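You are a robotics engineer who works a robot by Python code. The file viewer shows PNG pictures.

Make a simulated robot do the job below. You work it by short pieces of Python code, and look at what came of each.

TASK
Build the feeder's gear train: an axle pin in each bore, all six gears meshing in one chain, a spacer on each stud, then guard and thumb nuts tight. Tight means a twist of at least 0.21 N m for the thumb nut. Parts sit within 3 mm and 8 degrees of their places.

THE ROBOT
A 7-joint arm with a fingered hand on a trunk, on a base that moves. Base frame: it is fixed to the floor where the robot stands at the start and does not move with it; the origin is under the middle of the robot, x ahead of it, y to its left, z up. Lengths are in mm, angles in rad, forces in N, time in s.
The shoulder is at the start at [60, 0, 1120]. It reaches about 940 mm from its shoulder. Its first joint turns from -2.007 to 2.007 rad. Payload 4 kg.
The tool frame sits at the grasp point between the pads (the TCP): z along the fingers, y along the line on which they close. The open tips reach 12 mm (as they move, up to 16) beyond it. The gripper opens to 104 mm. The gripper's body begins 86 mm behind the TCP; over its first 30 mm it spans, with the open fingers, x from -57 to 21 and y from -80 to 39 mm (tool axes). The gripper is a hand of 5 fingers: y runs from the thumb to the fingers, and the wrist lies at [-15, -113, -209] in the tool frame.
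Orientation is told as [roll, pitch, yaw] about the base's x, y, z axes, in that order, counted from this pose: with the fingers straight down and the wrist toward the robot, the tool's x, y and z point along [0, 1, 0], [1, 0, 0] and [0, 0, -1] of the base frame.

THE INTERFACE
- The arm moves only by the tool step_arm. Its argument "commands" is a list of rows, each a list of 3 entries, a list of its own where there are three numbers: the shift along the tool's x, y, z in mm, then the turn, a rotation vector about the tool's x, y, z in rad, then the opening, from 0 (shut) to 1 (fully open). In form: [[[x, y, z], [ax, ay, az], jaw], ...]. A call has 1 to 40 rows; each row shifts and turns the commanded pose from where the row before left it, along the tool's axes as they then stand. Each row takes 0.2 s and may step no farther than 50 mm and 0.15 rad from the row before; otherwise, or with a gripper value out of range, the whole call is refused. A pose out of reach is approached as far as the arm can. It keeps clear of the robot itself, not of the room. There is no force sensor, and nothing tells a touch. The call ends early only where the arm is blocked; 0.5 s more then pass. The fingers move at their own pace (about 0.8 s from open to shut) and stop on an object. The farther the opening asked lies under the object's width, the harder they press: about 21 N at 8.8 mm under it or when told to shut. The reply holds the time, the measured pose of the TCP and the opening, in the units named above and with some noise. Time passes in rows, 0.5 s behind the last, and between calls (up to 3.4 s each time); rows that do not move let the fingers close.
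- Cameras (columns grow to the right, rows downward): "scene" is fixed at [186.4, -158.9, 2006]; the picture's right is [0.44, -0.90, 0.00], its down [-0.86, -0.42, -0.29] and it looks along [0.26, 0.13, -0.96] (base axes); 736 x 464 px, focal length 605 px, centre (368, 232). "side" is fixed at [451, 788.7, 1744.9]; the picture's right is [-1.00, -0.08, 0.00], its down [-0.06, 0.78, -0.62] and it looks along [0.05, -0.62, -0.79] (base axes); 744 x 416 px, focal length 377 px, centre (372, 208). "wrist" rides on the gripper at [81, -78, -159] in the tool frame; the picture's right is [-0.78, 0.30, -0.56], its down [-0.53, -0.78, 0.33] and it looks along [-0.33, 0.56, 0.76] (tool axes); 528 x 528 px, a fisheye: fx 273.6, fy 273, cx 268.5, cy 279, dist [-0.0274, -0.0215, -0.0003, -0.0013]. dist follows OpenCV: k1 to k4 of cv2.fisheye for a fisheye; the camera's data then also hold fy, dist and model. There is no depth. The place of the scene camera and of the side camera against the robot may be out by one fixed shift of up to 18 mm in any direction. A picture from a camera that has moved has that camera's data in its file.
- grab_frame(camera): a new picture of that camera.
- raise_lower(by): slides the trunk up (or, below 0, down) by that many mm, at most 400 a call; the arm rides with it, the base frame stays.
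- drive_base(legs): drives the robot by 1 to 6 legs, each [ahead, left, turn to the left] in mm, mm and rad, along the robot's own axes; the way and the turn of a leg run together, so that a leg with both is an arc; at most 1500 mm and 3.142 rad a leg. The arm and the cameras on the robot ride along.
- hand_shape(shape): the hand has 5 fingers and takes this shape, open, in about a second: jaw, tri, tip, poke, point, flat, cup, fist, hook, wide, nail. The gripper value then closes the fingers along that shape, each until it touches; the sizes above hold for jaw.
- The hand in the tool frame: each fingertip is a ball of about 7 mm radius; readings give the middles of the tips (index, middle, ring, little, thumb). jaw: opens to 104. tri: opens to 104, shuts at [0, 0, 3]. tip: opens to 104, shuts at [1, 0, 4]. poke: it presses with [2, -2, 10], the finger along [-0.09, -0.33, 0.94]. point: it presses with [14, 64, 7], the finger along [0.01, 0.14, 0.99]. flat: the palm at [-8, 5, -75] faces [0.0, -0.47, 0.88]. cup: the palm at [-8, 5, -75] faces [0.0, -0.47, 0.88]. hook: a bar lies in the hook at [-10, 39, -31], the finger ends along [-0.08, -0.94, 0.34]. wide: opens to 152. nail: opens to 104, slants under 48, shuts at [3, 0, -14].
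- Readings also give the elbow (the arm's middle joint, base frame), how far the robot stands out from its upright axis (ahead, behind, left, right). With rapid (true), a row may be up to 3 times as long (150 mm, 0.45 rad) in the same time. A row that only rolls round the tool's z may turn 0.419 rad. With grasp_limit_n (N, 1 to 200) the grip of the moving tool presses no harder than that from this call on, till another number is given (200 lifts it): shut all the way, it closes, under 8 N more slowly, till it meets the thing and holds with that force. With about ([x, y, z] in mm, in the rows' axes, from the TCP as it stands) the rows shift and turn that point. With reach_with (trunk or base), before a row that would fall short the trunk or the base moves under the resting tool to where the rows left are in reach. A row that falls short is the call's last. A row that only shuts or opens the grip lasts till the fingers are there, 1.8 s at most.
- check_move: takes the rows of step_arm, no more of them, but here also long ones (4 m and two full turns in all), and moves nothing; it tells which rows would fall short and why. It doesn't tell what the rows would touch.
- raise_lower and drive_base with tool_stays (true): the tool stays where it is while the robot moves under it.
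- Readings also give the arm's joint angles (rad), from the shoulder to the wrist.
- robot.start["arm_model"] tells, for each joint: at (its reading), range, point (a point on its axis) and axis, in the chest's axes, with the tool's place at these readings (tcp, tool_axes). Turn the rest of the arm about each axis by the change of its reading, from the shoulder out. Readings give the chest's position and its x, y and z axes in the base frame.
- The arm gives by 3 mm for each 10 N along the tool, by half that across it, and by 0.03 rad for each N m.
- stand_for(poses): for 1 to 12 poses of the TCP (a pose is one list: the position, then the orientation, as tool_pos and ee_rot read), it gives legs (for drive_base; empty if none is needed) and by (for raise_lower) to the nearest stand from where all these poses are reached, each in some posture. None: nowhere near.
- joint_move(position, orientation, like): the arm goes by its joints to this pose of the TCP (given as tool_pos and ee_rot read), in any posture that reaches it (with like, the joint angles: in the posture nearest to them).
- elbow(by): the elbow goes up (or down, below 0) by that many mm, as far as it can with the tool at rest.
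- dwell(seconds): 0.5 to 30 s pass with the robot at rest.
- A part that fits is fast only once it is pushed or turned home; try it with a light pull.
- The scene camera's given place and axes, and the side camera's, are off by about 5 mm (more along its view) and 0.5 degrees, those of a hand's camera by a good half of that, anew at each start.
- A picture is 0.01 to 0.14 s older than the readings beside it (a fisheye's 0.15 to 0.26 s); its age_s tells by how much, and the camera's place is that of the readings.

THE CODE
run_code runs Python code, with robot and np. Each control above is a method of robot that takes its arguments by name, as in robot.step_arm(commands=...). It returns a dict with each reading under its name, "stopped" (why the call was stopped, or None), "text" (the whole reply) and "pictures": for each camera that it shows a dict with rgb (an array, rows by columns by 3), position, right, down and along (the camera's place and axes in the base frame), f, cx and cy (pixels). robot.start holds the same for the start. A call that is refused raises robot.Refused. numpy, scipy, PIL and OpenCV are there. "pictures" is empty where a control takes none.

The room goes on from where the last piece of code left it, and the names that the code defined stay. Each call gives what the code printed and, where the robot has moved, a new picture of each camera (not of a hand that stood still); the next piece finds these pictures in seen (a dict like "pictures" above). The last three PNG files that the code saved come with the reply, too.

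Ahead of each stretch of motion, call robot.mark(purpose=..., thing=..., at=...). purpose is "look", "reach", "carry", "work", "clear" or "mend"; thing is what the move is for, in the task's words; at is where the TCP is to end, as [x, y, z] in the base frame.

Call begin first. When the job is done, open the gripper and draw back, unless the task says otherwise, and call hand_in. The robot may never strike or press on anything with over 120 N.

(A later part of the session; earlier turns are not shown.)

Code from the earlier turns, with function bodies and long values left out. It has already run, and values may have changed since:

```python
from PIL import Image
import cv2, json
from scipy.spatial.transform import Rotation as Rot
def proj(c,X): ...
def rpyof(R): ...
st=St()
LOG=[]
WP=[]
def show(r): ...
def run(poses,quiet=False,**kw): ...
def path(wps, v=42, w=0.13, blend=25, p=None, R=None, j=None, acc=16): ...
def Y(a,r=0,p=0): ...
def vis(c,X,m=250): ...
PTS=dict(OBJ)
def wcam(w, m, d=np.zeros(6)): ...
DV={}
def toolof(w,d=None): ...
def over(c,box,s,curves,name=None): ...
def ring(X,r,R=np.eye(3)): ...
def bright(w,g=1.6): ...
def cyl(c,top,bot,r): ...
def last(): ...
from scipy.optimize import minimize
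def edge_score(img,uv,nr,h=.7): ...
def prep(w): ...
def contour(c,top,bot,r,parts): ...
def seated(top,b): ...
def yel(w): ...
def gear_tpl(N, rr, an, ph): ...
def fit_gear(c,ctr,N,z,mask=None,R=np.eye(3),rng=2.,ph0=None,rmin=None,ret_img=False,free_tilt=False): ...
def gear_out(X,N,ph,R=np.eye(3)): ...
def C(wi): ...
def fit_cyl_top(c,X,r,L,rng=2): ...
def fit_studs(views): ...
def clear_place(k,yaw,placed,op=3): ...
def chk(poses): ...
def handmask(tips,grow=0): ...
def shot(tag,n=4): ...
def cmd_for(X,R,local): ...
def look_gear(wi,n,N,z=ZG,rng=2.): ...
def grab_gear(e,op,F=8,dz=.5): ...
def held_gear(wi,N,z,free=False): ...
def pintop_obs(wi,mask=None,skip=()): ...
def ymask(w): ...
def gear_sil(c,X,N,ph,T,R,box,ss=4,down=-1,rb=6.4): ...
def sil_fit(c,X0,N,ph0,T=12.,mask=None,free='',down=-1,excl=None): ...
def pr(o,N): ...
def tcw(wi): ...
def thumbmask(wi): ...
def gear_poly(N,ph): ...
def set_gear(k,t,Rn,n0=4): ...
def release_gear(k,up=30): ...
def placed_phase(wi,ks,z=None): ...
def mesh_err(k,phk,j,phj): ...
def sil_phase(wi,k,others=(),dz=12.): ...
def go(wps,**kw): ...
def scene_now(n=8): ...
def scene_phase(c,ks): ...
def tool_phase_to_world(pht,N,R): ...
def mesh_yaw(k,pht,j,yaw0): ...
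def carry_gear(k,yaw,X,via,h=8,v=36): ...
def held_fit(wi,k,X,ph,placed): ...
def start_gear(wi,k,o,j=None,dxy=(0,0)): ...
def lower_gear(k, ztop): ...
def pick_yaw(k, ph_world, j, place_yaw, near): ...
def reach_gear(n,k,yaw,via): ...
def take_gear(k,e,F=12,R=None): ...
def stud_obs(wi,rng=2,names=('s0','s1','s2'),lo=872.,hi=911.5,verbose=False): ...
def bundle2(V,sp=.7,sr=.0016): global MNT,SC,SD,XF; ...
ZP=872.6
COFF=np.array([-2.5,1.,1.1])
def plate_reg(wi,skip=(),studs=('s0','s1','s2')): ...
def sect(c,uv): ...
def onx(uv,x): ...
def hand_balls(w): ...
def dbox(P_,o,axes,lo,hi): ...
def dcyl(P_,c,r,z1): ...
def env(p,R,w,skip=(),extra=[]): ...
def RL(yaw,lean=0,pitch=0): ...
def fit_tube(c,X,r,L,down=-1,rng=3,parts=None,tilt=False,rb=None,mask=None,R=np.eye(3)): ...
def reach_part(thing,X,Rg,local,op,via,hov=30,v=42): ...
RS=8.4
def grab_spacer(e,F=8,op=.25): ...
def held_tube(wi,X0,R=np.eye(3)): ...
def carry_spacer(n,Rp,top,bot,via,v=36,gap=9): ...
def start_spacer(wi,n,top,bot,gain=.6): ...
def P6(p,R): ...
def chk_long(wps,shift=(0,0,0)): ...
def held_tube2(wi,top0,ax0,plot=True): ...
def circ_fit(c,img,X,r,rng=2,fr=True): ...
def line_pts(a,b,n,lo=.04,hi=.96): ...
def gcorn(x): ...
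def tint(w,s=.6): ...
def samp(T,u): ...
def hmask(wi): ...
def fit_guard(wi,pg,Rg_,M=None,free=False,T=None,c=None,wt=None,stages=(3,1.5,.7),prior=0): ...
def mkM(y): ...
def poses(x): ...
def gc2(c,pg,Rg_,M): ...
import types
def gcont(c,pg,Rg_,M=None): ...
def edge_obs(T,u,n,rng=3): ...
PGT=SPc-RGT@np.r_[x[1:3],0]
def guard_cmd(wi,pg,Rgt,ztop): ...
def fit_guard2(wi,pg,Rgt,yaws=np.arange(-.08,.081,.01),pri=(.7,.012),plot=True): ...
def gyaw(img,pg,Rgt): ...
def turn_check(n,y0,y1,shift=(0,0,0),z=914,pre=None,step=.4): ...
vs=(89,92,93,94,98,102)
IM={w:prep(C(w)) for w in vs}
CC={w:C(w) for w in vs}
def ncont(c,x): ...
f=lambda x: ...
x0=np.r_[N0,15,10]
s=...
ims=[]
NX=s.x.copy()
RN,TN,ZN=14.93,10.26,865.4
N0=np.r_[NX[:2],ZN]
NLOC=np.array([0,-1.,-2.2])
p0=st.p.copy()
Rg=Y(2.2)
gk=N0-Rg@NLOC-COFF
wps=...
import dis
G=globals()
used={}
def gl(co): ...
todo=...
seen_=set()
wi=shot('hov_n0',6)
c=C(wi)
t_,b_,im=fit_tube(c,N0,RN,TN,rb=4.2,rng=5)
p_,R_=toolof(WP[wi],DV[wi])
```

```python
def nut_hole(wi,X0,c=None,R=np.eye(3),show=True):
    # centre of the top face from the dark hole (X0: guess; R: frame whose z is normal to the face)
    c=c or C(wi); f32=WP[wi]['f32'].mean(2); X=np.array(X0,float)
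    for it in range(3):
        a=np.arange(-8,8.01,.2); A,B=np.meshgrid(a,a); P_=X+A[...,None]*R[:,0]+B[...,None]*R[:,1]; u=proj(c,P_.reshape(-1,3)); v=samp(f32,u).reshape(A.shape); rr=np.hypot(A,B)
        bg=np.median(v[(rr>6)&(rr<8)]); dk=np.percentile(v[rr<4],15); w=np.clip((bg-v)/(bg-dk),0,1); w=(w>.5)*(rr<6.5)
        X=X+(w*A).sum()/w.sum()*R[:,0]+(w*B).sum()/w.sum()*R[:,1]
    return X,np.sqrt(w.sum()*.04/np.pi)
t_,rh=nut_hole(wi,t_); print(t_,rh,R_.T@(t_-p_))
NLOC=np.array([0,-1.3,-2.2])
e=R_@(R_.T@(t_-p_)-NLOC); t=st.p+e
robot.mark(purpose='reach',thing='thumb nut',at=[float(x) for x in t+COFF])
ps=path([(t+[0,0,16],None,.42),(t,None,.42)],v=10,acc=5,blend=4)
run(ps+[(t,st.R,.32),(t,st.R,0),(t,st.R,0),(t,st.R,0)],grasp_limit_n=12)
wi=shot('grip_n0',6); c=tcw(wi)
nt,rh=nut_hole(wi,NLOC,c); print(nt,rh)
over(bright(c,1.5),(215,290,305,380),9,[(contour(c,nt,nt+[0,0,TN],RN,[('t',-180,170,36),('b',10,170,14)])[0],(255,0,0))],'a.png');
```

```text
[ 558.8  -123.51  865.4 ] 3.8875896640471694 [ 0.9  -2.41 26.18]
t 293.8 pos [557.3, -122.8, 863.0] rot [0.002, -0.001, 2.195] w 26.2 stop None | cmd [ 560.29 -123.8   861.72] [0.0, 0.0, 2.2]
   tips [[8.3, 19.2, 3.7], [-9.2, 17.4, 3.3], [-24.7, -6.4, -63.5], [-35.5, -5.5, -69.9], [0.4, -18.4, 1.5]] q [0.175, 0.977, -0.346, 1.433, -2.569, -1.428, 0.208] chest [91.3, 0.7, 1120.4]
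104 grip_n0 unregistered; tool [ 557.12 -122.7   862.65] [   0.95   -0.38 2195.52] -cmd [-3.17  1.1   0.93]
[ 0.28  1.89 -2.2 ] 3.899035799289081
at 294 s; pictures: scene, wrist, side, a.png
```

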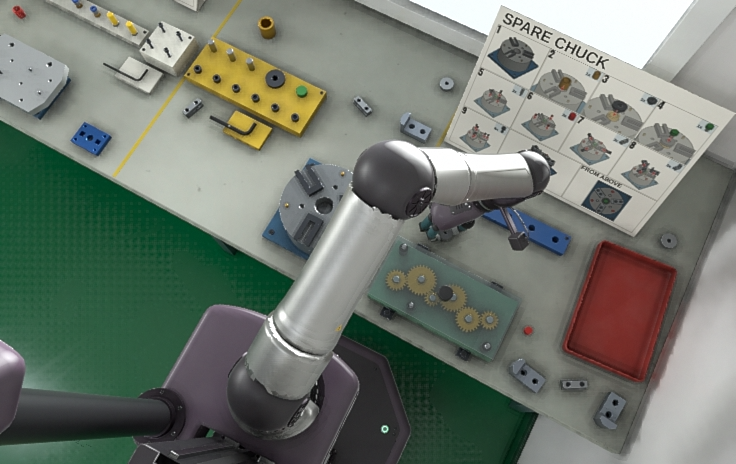

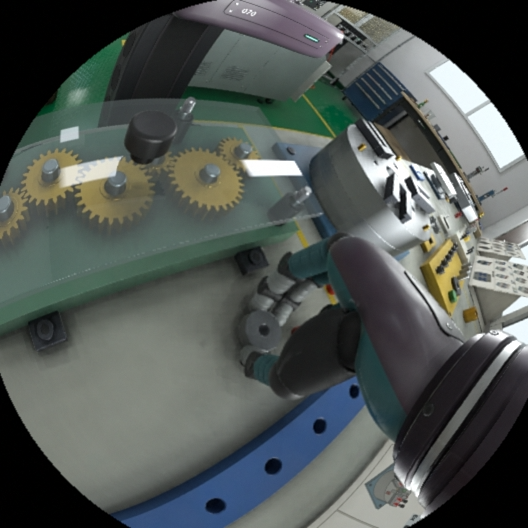

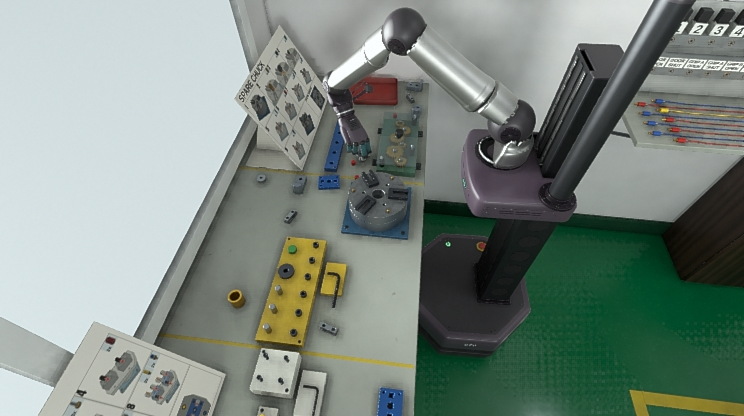

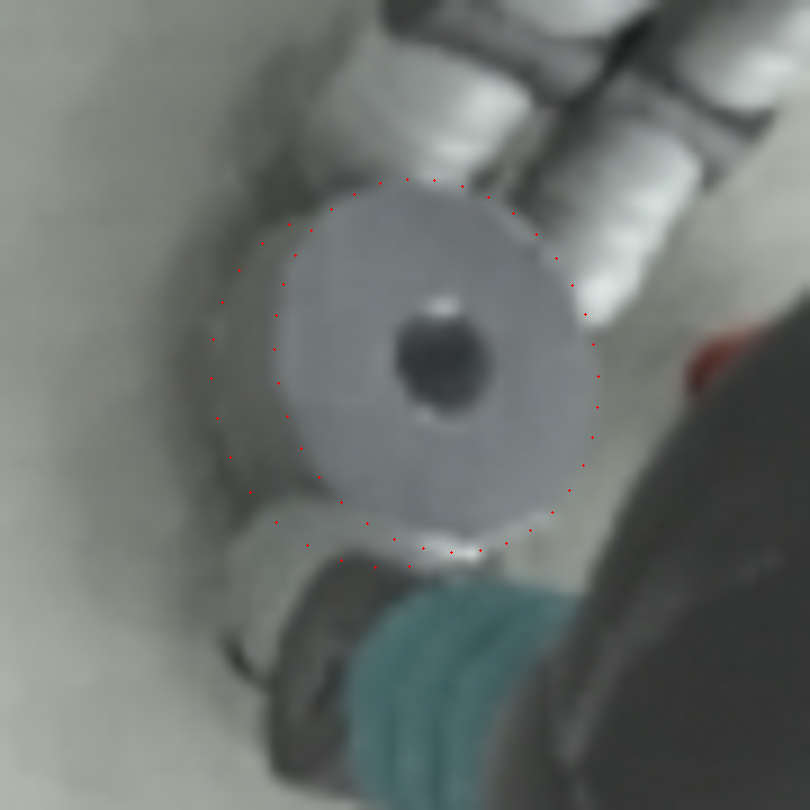

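```python
HN=14.4
def carry_nut(n,Rp,nt,via,gap=27,v=26):
    S=np.r_[PTS['m'+n][:2],913.3]; t=S+[0,0,gap+HN]-Rp@nt-COFF
    robot.mark(purpose='carry',thing='thumb nut',at=[float(S[0]),float(S[1]),922.])
    go(via+[(t+[0,0,6],Rp,0),(t,Rp,0)],blend=14,acc=6,v=v)
    return shot('hov_'+n,8)
p0=st.p.copy(); nt=np.array([.15,1.7,-2.5])
wi=carry_nut('s0',Y(2.2),nt,[(p0+[0,0,75],None,0),((535,-104,965),None,0)])
c=C(wi); S=np.r_[PTS['ms0'][:2],913.3]
nt,rh=nut_hole(wi,nt,tcw(wi)); print(nt,rh)
cur=[(contour(tcw(wi),nt,nt+[0,0,TN],RN,[('t',-180,170,36),('b',10,170,14)])[0],(255,0,0)),(cyl(c,S,S-[0,0,10],4)[::2],(0,0,255))]
over(bright(c,1.5),(205,290,305,390),9,cur,'a.png');
```

```text
t 296.6 pos [479.8, -63.6, 951.3] rot [0.002, -0.001, 2.195] w 25.8 stop None | cmd [484.05 -65.33 951.1 ] [0.0, 0.0, 2.2]
   tips [[8.3, 19.2, 3.7], [-9.2, 17.4, 3.3], [-24.9, -4.8, -64.9], [-35.5, -5.5, -69.9], [0.4, -18.4, 1.5]] q [0.051, 0.609, -0.375, 1.796, -2.623, -1.408, 0.265] chest [91.4, -0.1, 1118.9]
105 hov_s0 unregistered; tool [483.21 -63.11 951.58] [   2.22    1.84 2195.13] -cmd [-0.84  2.22  0.48]
[ 0.56  1.44 -2.5 ] 3.823191072070512
at 297 s; pictures: scene, wrist, side, a.png
```

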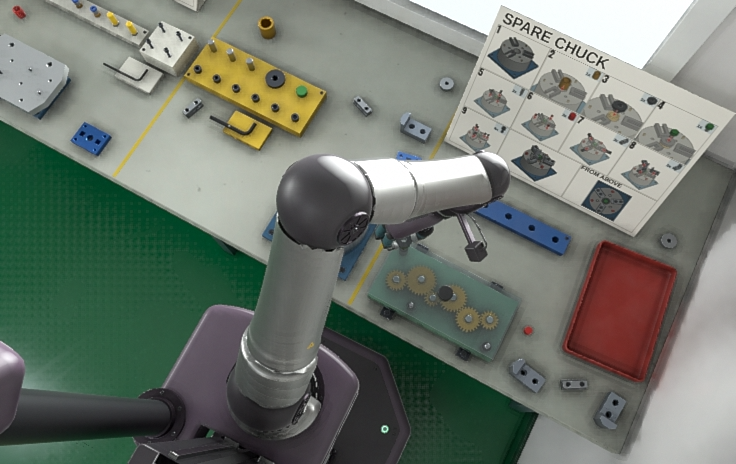

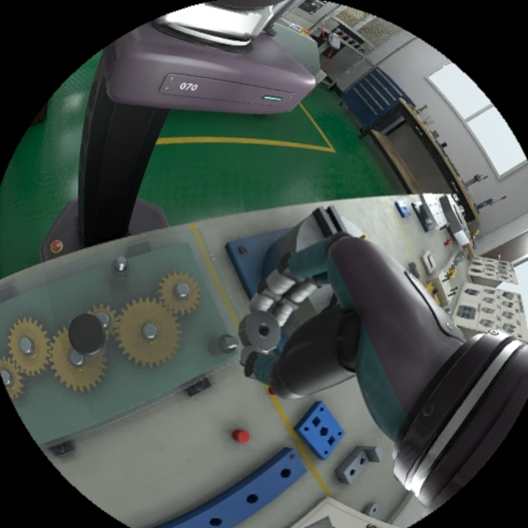

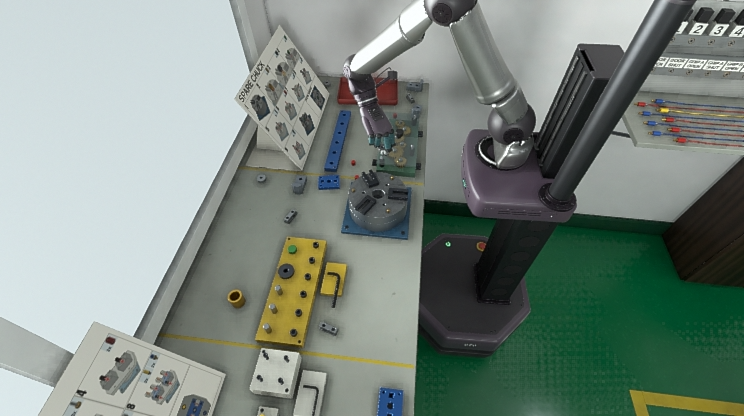

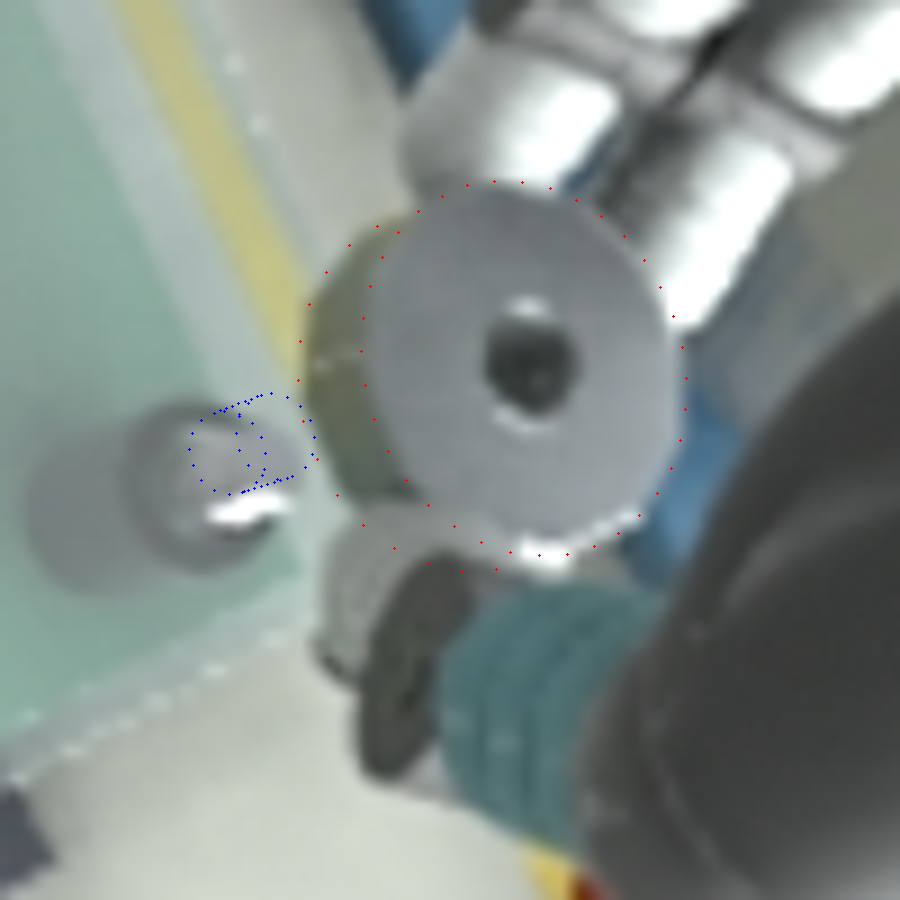

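```python
NUTTED={}
def reg_edges(wi,rng=4,show=True,extra_mask=None,skip=()):
    w=WP[wi]; img=prep(w); m=w['mask'].copy()
    cv2.circle(m,(262,331),27,0,-1)
    items=[]
    for i in range(6):
        if 'q%d'%i in skip: continue
        X=PTS['q%d'%i]; items.append((X,X-[0,0,21],5.9,[('t',-180,170,24),('s+',.6,.9,2),('s-',.6,.9,2)]))
    for n in ('s0','s1','s2'):
        if n in skip or n in NUTTED: continue
        X=PTS['m'+n][:2]
        items.append((np.r_[X,912.4],np.r_[X,903.5],3.95,[('t',-170,-10,10),('s+',.1,.9,5),('s-',.1,.9,5)]))
        items.append((np.r_[X,897.],np.r_[X,ZP],RS-.1,[('s+',.1,.9,6),('s-',.1,.9,6),('b',10,170,10)]))
    c0=wcam(w,MNT,DV[wi]); K0=np.r_[PGT[:2],0]+[0,-.5,0]
    kn=np.vstack([proj(c0,ring(K0+[0,0,z],16)) for z in (925,912)]); cv2.fillConvexPoly(m,cv2.convexHull(kn.astype(np.int32)),0)
    items=[it for it in items if vis(c0,it[0],240)]
    P3=[];N3=[]
    def allc(d):
        c=wcam(w,MNT,d); o=[contour(c,*it) for it in items]; return np.vstack([a for a,b in o]),np.vstack([b for a,b in o])
    u,n=allc(DV[wi]); ok=(u.min(1)>4)&(u.max(1)<523); ok[ok]=m[u[ok,1].astype(int),u[ok,0].astype(int)]>0
    sc=np.array([1,1,1,.003,.003,.003])
    def f(x,pr=1):
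        u,n=allc(x*sc); return -edge_score(img,u[ok],n[ok]).mean()+pr*.004*(np.sum(x[:3]**2)/1.5+np.sum(x[3:]**2)*2)
    g=min((f(np.array([a,b,0,0,0,0]),.2),a,b) for a in np.arange(-rng,rng+.1,.8) for b in np.arange(-rng,rng+.1,.8)); x0=np.array([g[1],g[2],0,0,0,0.])
    s=minimize(f,x0,method='Powell',options=dict(xtol=.02,ftol=1e-5)); DV[wi]=s.x*sc
    p,R=toolof(w,DV[wi]); print(wi,w['tag'],'pts',ok.sum(),'score',round(-s.fun,2),'tool',p,rpyof(R)*1000,'-cmd',p-w['cmd'][0],'read',w['read']['tool_pos'])
    if show:
        u,_=allc(DV[wi]); u=u[ok]; lo=np.maximum(u.min(0).astype(int)-12,0); hi=np.minimum(u.max(0).astype(int)+12,528); over(bright(C(wi),1.4),(*lo,*hi),int(min(8,1400//max(hi-lo))),[(u,(255,0,0))],'b.png')
    return C(wi)
c=reg_edges(wi)
cur=[(contour(tcw(wi),nt,nt+[0,0,TN],RN,[('t',-180,170,36),('b',10,170,14)])[0],(255,0,0)),(cyl(c,S,S-[0,0,10],4)[::2],(0,0,255))]
over(bright(c,1.5),(205,290,305,390),9,cur,'a.png');
p_,R_=toolof(WP[wi],DV[wi]); print('nut',p_+R_@(nt+[0,0,HN]),'stud',S)
```

```text
105 hov_s0 pts 190 score 5.69 tool [481.37 -61.76 952.09] [   0.79    1.52 2193.6 ] -cmd [-2.67  3.57  0.99] read [479.8, -63.6, 951.3]
nut [480.08 -60.94 940.19] stud [480.42 -63.05 913.3 ]
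at 297 s; pictures: b.png, a.png
```

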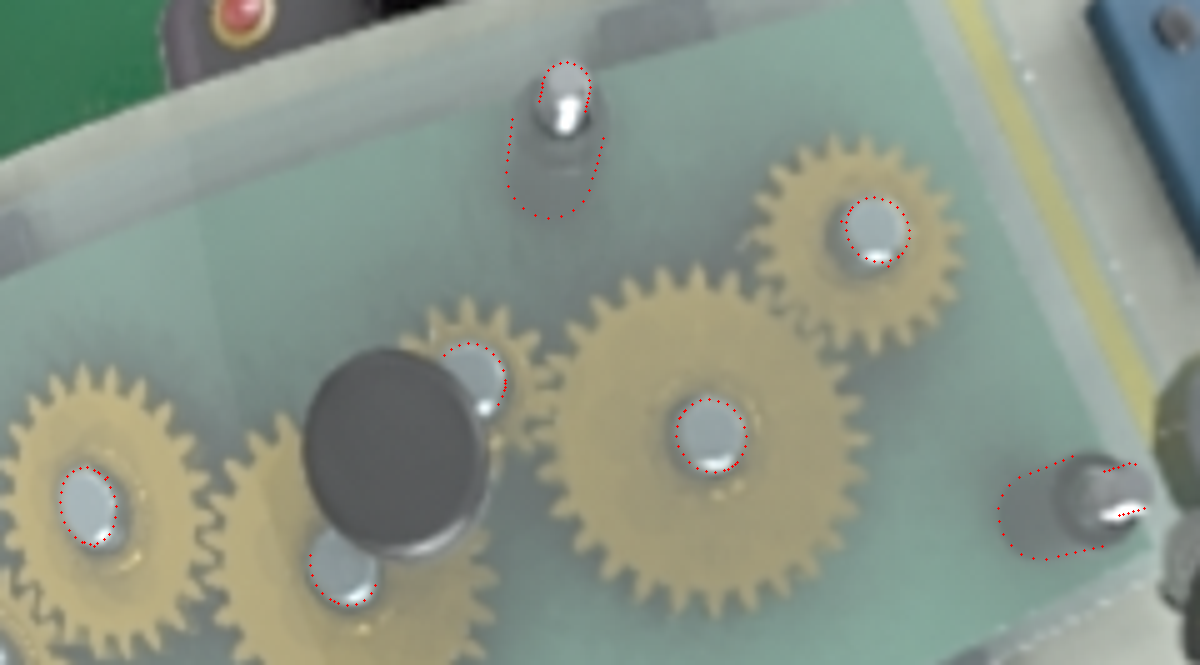

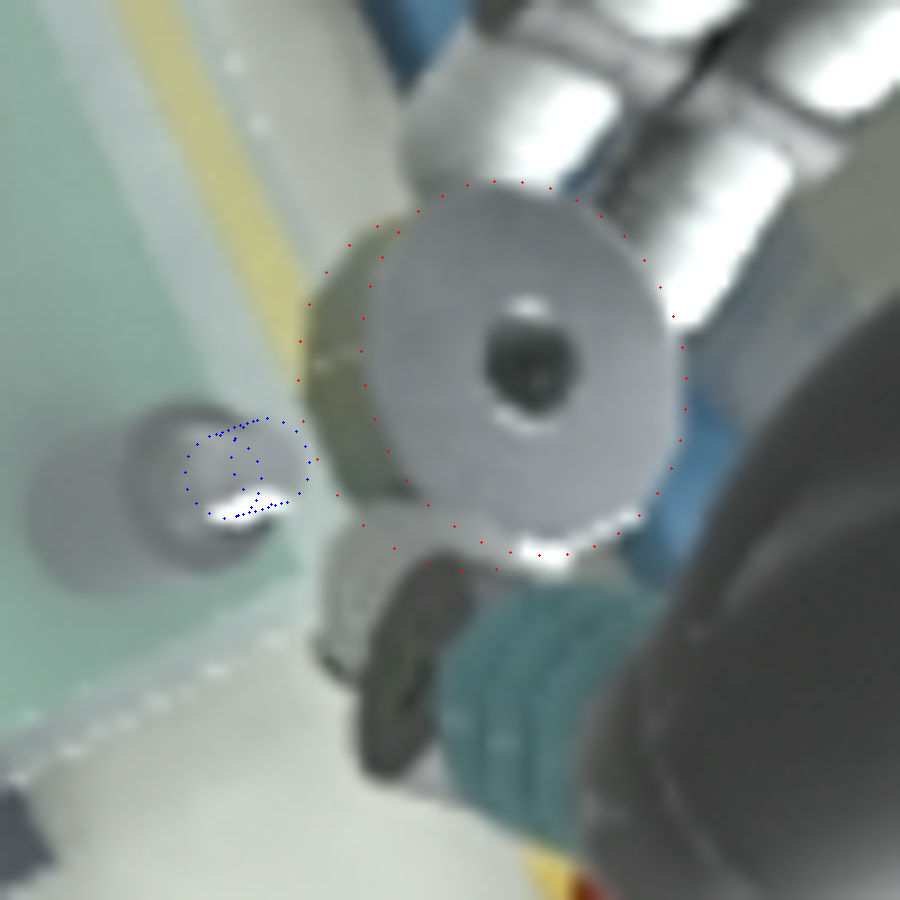

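```python
def nut_state(tag,n,nt0,show=True):
    wi=shot(tag,6); 
    # start the registration from the usual lag behind the command
    p_,R_=toolof(WP[wi],DV[wi]); DV[wi][:3]+=.6*(st.p+LAG-p_)*[1,1,0]
    c=reg_edges(wi,rng=2.4,show=False,skip=(n,)); p_,R_=toolof(WP[wi],DV[wi]); S=np.r_[PTS['m'+n][:2],913.3]
    nt,rh=nut_hole(wi,nt0,tcw(wi)); 
    # where the ray through the hole meets the stud's axis
    o=c['position']; d=p_+R_@nt-o; s=((S[:2]-o[:2])@d[:2])/(d[:2]@d[:2]); X=o+s*d
    print('  nut in tool',nt,'r',round(rh,2),'| bottom',p_+R_@(nt+[0,0,HN])-S,'| if on axis: top z',round(X[2],2),'side',np.round(np.cross(np.r_[d[:2],0]/np.linalg.norm(d[:2]),np.r_[(X-S)[:2],0])[2],2))
    if show:
        cur=[(contour(tcw(wi),nt,nt+[0,0,TN],RN,[('t',-180,170,36),('b',10,170,14)])[0],(255,0,0)),(proj(c,ring(S,3.5))[::2],(0,0,255)),(proj(c,ring(np.r_[S[:2],897],RS))[::2],(0,255,0))]
        over(bright(c,1.5),(205,290,305,390),9,cur,'a.png')
    return wi,nt,p_,R_
LAG=p_-st.p
e=S+[0,0,1.8]-(p_+R_@(nt+[0,0,HN])); t=st.p+e
run(path([(t+[0,0,14],None,0),(t,None,0)],v=7,acc=4,blend=3))
wi,nt,p_,R_=nut_state('low_s0','s0',nt)
```

```text
t 297.9 pos [480.7, -65.3, 928.3] rot [0.002, -0.001, 2.195] w 24.5 stop None | cmd [484.38 -67.44 926.01] [0.0, 0.0, 2.2]
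   tips [[8.4, 18.9, 4.2], [-9.2, 17.4, 3.3], [-25.3, -3.5, -64.9], [-36.8, -5.7, -69.8], [1.4, -18.3, 2.3]] q [0.063, 0.663, -0.368, 1.798, -2.604, -1.363, 0.232] chest [91.5, -0.1, 1118.9]
106 low_s0 unregistered; tool [482.05 -65.98 926.71] [   1.82   -1.99 2194.74] -cmd [-2.34  1.46  0.69]
106 low_s0 pts 154 score 5.71 tool [481.47 -64.53 928.74] [   0.81   -3.02 2191.63] -cmd [-2.91  2.91  2.73] read [480.7, -65.3, 928.3]
  nut in tool [ 1.29  1.6  -2.5 ] r 3.72 | bottom [-0.96 -0.91  3.55] | if on axis: top z 929.69 side 0.75
at 298 s; pictures: scene, wrist, side, a.png
```

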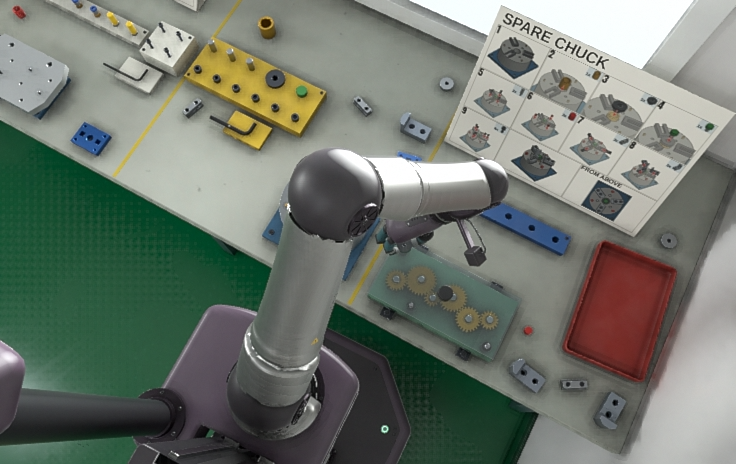

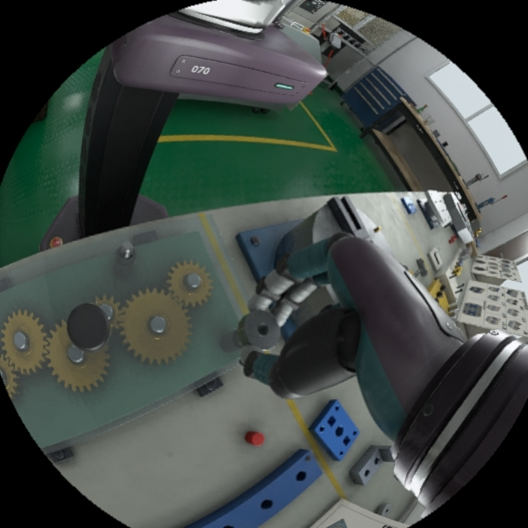

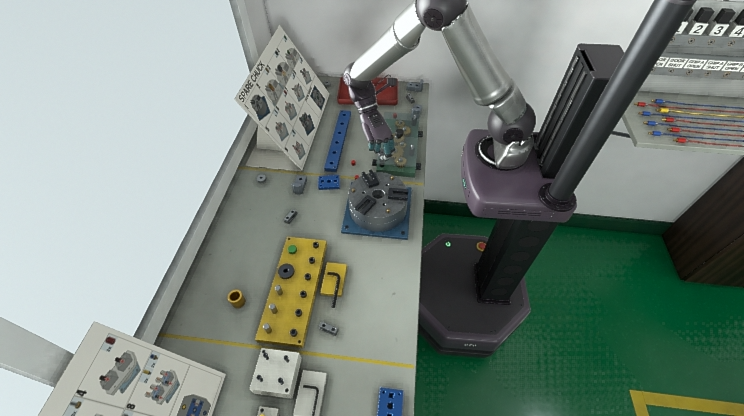

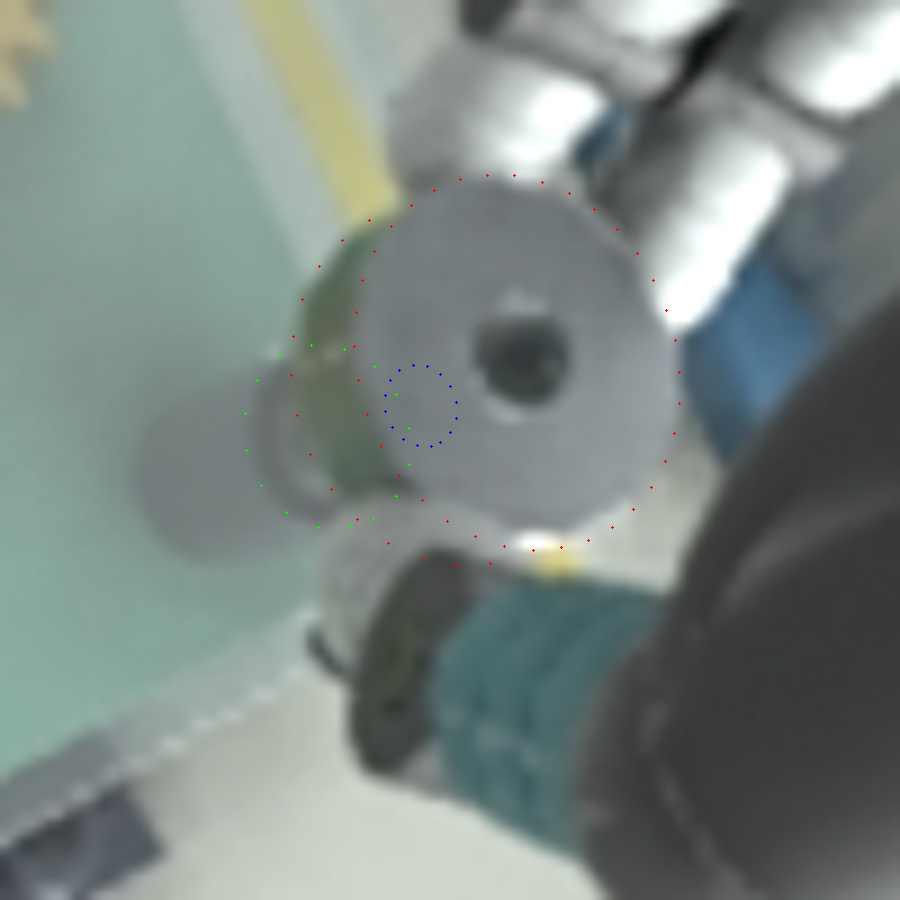

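```python
LAG=p_-st.p
t=st.p+[.8,.8,0]
run([(t+[0,0,-d],st.R,0) for d in (.7,2,3.5,5,6.3,7)])
wi,nt,p_,R_=nut_state('on_s0','s0',nt)
```

```text
t 299.1 pos [481.5, -65.2, 921.9] rot [0.002, -0.001, 2.195] w 24.1 stop None | cmd [485.18 -66.64 919.01] [0.0, 0.0, 2.2]
   tips [[8.4, 18.9, 4.2], [-9.2, 17.4, 3.3], [-25.3, -3.5, -64.9], [-36.8, -5.7, -69.8], [1.4, -18.3, 2.3]] q [0.063, 0.679, -0.365, 1.796, -2.595, -1.351, 0.227] chest [91.6, -0.2, 1118.9]
107 on_s0 unregistered; tool [482.85 -66.12 920.02] [   2.64    0.91 2195.27] -cmd [-2.33  0.52  1.  ]
107 on_s0 pts 154 score 5.58 tool [482.7  -63.4  921.18] [   0.54   -0.58 2191.93] -cmd [-2.48  3.24  2.17] read [481.5, -65.2, 921.9]
  nut in tool [ 1.52  1.27 -2.5 ] r 3.73 | bottom [ 0.3  -0.21 -4.02] | if on axis: top z 923.46 side -0.34
at 299 s; pictures: scene, wrist, side, a.png
```

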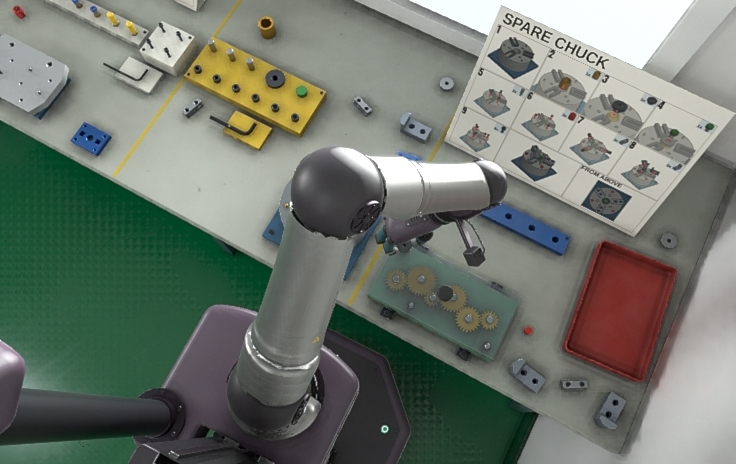

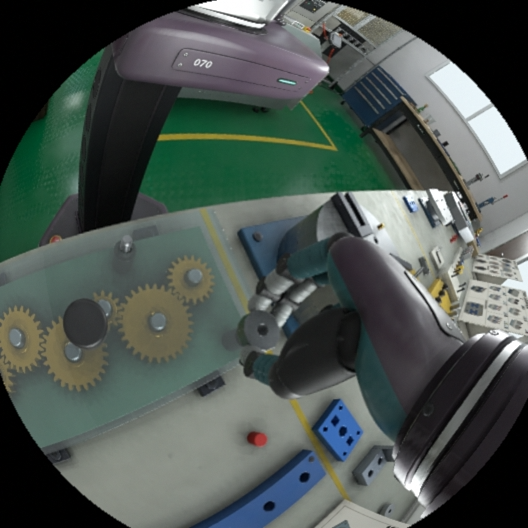

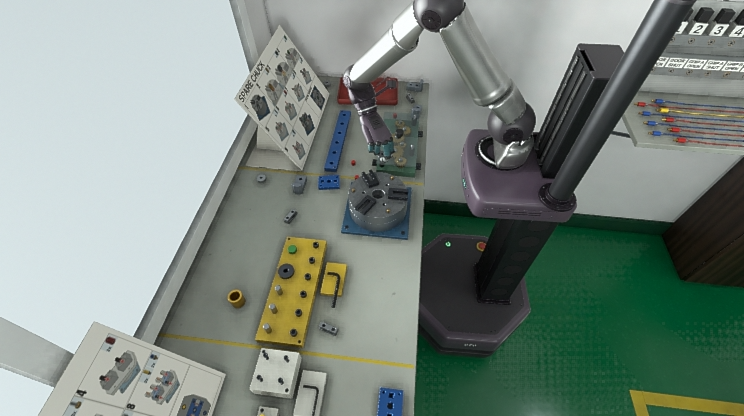

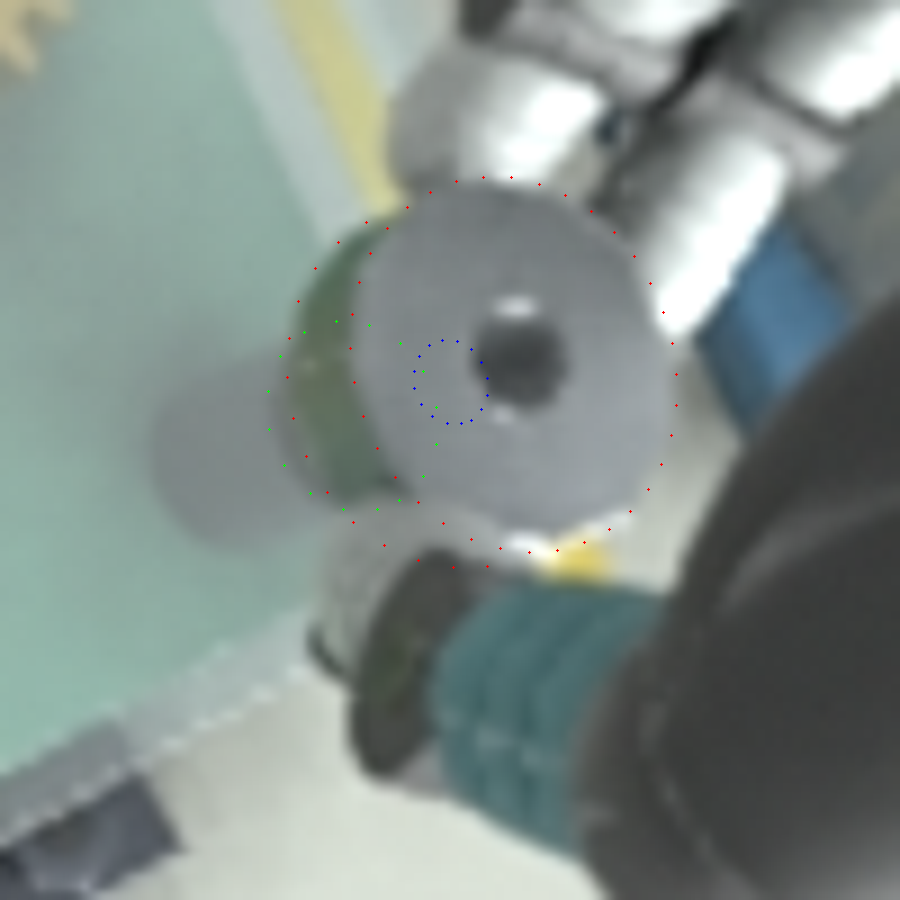

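```python
t=st.p+[-.2,.1,0]
run([(t+[0,0,-d],st.R,0) for d in (1,2.3,3.6,4.5)])
wi,nt2,p_,R_=nut_state('on2_s0','s0',nt)
```

```text
t 300.4 pos [482.7, -64.7, 920.1] rot [0.0, -0.001, 2.195] w 25.0 stop None | cmd [484.98 -66.54 914.51] [0.0, 0.0, 2.2]
   tips [[8.4, 18.9, 4.2], [-9.2, 17.4, 3.3], [-25.3, -3.5, -64.9], [-36.8, -5.7, -69.8], [1.4, -18.3, 2.3]] q [0.065, 0.686, -0.363, 1.796, -2.594, -1.347, 0.222] chest [91.1, 0.1, 1119.0]
108 on2_s0 unregistered; tool [481.88 -65.19 919.13] [   2.96    0.37 2195.07] -cmd [-3.1   1.35  4.62]
108 on2_s0 pts 155 score 5.62 tool [482.8  -63.43 918.83] [   0.65   -0.83 2191.48] -cmd [-2.18  3.11  4.32] read [482.7, -64.7, 920.1]
  nut in tool [ 0.26  2.28 -2.5 ] r 3.73 | bottom [ 0.83  1.33 -6.36] | if on axis: top z 923.4 side -0.61
at 300 s; pictures: scene, wrist, side, a.png
```

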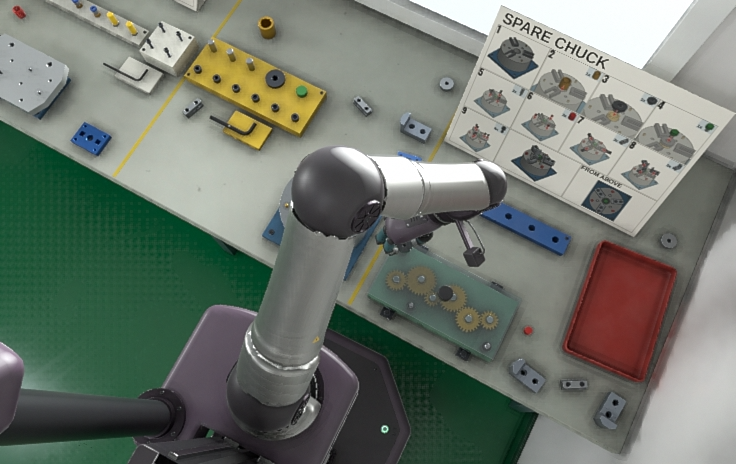

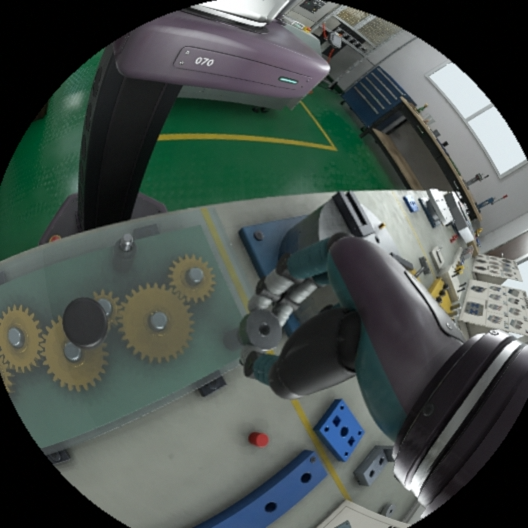

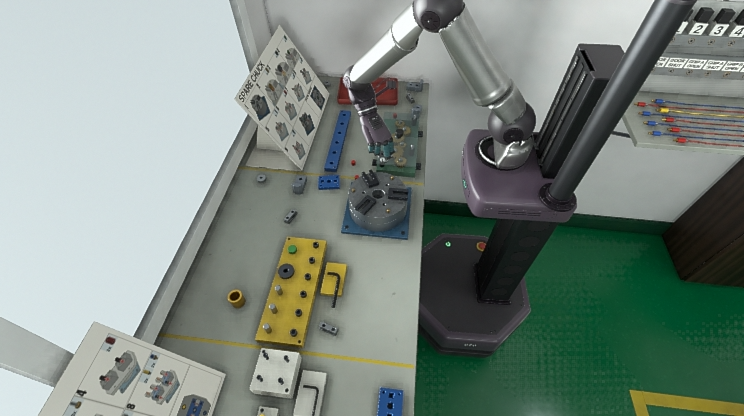

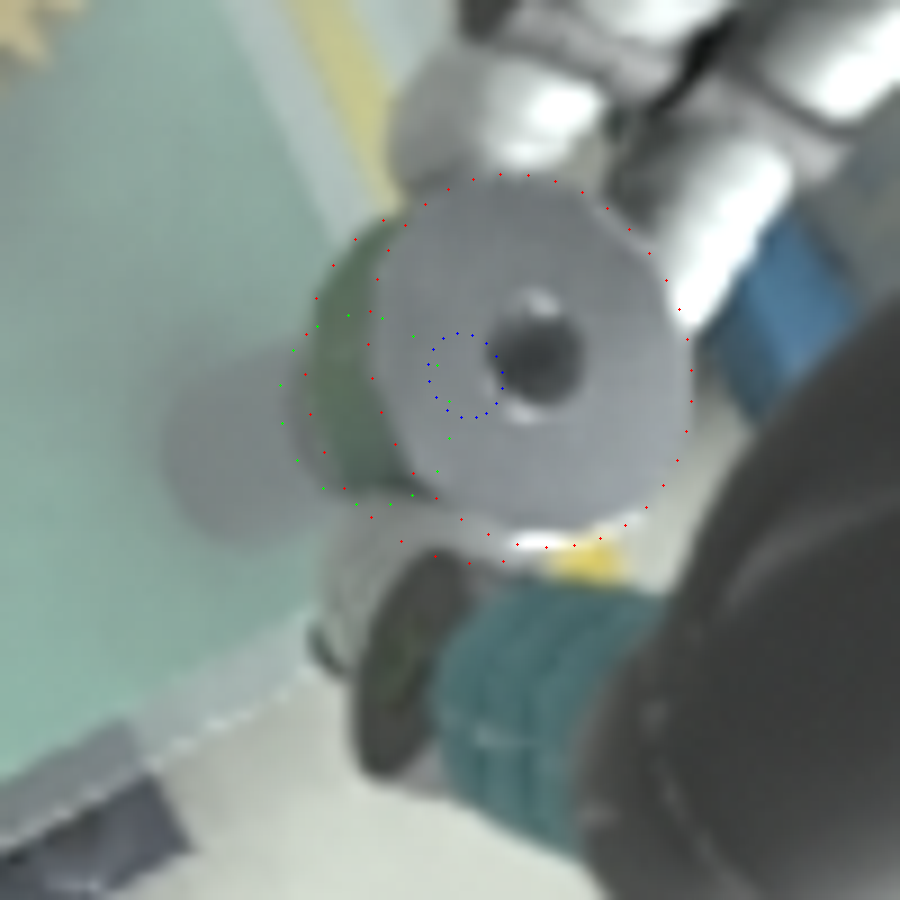

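```python
def spin_steps(ang,w=.22,acc=.07):
    n=1
    while True:
        sp=np.minimum(w,acc*np.minimum(np.arange(1,n+1),np.arange(n,0,-1)))
        if sp.sum()>=abs(ang): break
        n+=1
    return sp/sp.sum()*ang
def spin(ang,about,jaw,w=.22,acc=.07,pre=[],post=[],check=True,**kw):
    # ang>0: clockwise seen from above; pre/post: jaw values for still rows
    a=np.r_[about[:2],0.]; rows=[[[0,0,0],[0,0,0],float(j)] for j in pre]+[[[0,0,0],[0,0,float(s)],float(jaw)] for s in spin_steps(ang,w,acc)]+[[[0,0,0],[0,0,0],float(j)] for j in post]
    if check:
        r=robot.check_move(commands=rows)
        if 'every row' not in r['text']: print(r['text']); raise Exception('reach')
    r=robot.step_arm(commands=rows,about=[float(x) for x in a],**kw)
    cc=st.p+st.R@a; st.R=st.R@Rot.from_rotvec([0,0,ang]).as_matrix(); st.p=cc-st.R@a; st.j=rows[-1][2]; st.last=r
    LOG.append((st.p.copy(),st.R.copy(),st.j,{k:v for k,v in r.items() if k!='pictures'}))
    if r['stopped']: print('STOPPED',r['text'])
    show(r); return r
robot.mark(purpose='work',thing='thumb nut',at=[480.4,-63.,917.])
AB=np.array([1.2,1.3])
spin(2.0,AB,0,w=.2)
wi,nt2,p_,R_=nut_state('t1_s0','s0',nt2)
```

```text
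t 303.4 pos [479.6, -64.6, 917.6] rot [0.0, 0.002, 0.201] w 24.1 stop None | cmd [482.21 -67.63 914.51] [0.0, 0.0, 0.2]
   tips [[8.4, 18.9, 4.2], [-8.6, 16.7, 3.0], [-25.3, -3.5, -64.9], [-36.8, -5.7, -69.8], [-0.6, -18.5, 2.1]] q [0.016, 0.358, -0.45, 2.428, -1.234, -0.529, 0.738] chest [89.8, -0.1, 1119.0]
109 t1_s0 n 28 tool [479.76 -64.89 917.87] [  0.26   1.22 203.26] -cmd [-2.46  2.74  3.35] d [ 0.41  0.3  -0.11] [ 1.42 -0.86  3.74] rms 0.05
109 t1_s0 pts 182 score 5.44 tool [479.89 -65.03 918.08] [  0.64   0.04 201.69] -cmd [-2.32  2.6   3.57] read [479.6, -64.6, 917.6]
  nut in tool [ 0.34  2.94 -2.5 ] r 3.87 | bottom [ 2.28 -1.05 -7.12] | if on axis: top z 924.12 side 0.39
at 303 s; pictures: scene, wrist, side, a.png
```

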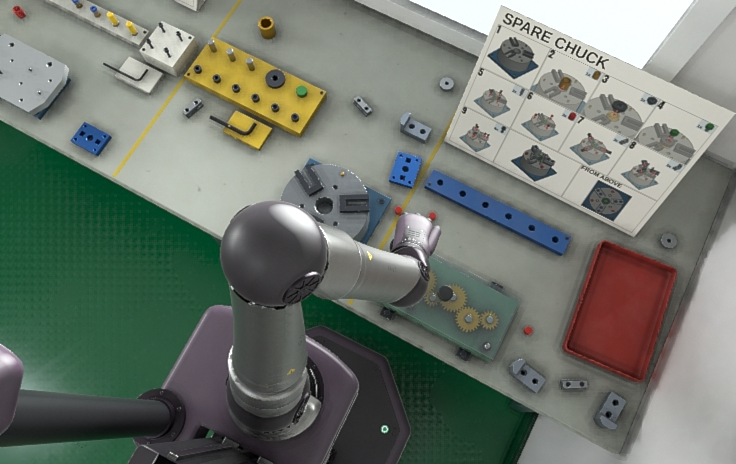

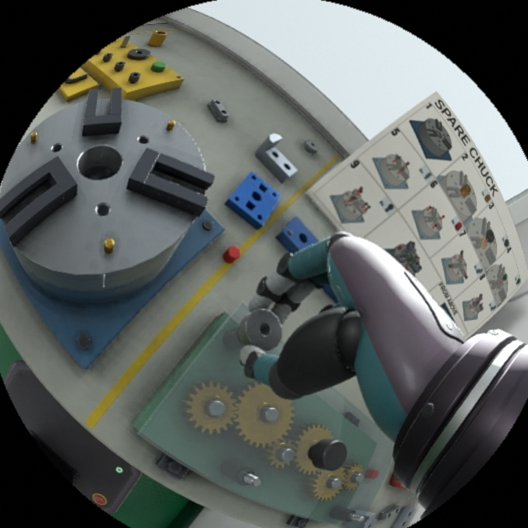

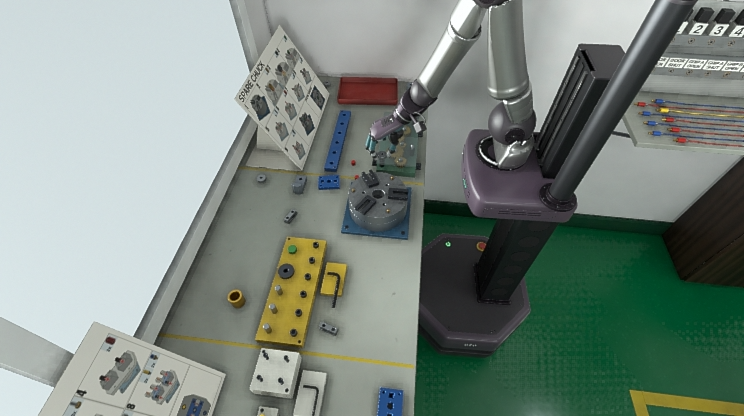

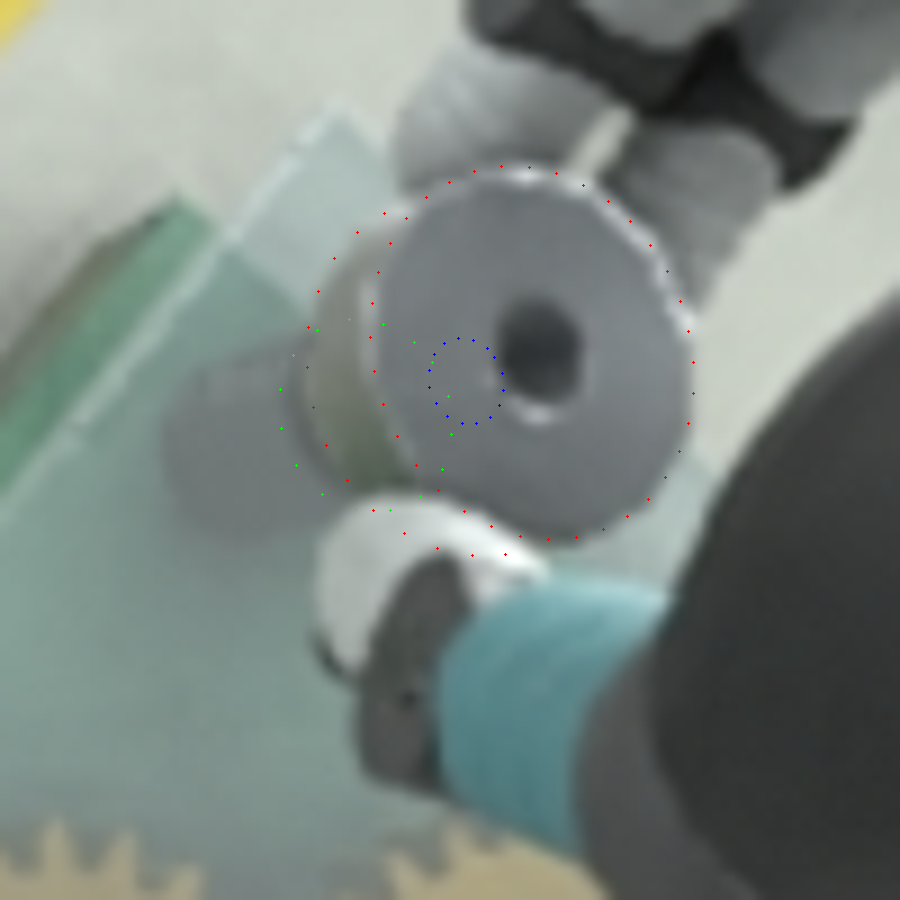

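```python
def rows_turn(ang,about,jaw,dp=(0,0,0),w=.145,acc=.06):
    a=np.r_[about[:2],0.]; cc=st.p+st.R@a; ss=np.cumsum(spin_steps(ang,w,acc)); out=[]
    for s in ss:
        R=st.R@Rot.from_rotvec([0,0,s]).as_matrix(); out.append((cc+np.array(dp)*s/ang-R@a,R,jaw))
    return out
def spin(ang,about,jaw,w=.22,acc=.07,pre=[],post=[],check=True,**kw):
    # ang>0: clockwise seen from above; pre/post: (base shift, jaw) for rows that do not turn
    a=np.r_[about[:2],0.]; R1=st.R@Rot.from_rotvec([0,0,ang]).as_matrix()
    rows=[[[float(v) for v in st.R.T@np.array(d,float)],[0,0,0],float(j)] for d,j in pre]+[[[0,0,0],[0,0,float(s)],float(jaw)] for s in spin_steps(ang,w,acc)]+[[[float(v) for v in R1.T@np.array(d,float)],[0,0,0],float(j)] for d,j in post]
    assert len(rows)<=40,len(rows)
    if check:
        r=robot.check_move(commands=rows)
        if 'every row' not in r['text']: print(r['text']); raise Exception('reach')
    r=robot.step_arm(commands=rows,about=[float(x) for x in a],**kw)
    cc=st.p+st.R@a+sum((np.array(d,float) for d,j in pre+post),np.zeros(3)); st.R=R1; st.p=cc-st.R@a; st.j=rows[-1][2]; st.last=r
    LOG.append((st.p.copy(),st.R.copy(),st.j,{k:v for k,v in r.items() if k!='pictures'}))
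    if r['stopped']: print('STOPPED',r['text'])
    show(r); return r
spin(3.0,AB,0,w=.2,pre=[((0,0,1.),0)])
wi,nt2,p_,R_=nut_state('t2_s0','s0',nt2)
```

```text
t 307.6 pos [480.7, -61.4, 917.5] rot [0.003, -0.004, -2.795] w 24.2 stop None | cmd [484.07 -64.63 915.51] [0.0, 0.0, -2.8]
   tips [[8.4, 18.9, 4.2], [-8.6, 16.7, 3.0], [-25.3, -3.5, -64.9], [-36.8, -5.7, -69.8], [0.8, -17.5, 1.7]] q [-0.852, 1.267, -1.346, 1.812, 0.712, 1.538, 2.005] chest [90.5, 1.1, 1119.4]
110 t2_s0 unregistered; tool [481.43 -61.1  917.11] [    3.04    -1.94 -2795.68] -cmd [-2.64  3.52  1.59]
110 t2_s0 pts 222 score 5.06 tool [480.86 -60.31 917.16] [    4.39    -3.53 -2790.63] -cmd [-3.21  4.32  1.65] read [480.7, -61.4, 917.5]
  nut in tool [ 1.16  1.86 -2.5 ] r 4.0 | bottom [-0.94  0.94 -8.02] | if on axis: top z 921.48 side -0.54
at 308 s; pictures: scene, wrist, side, a.png
```

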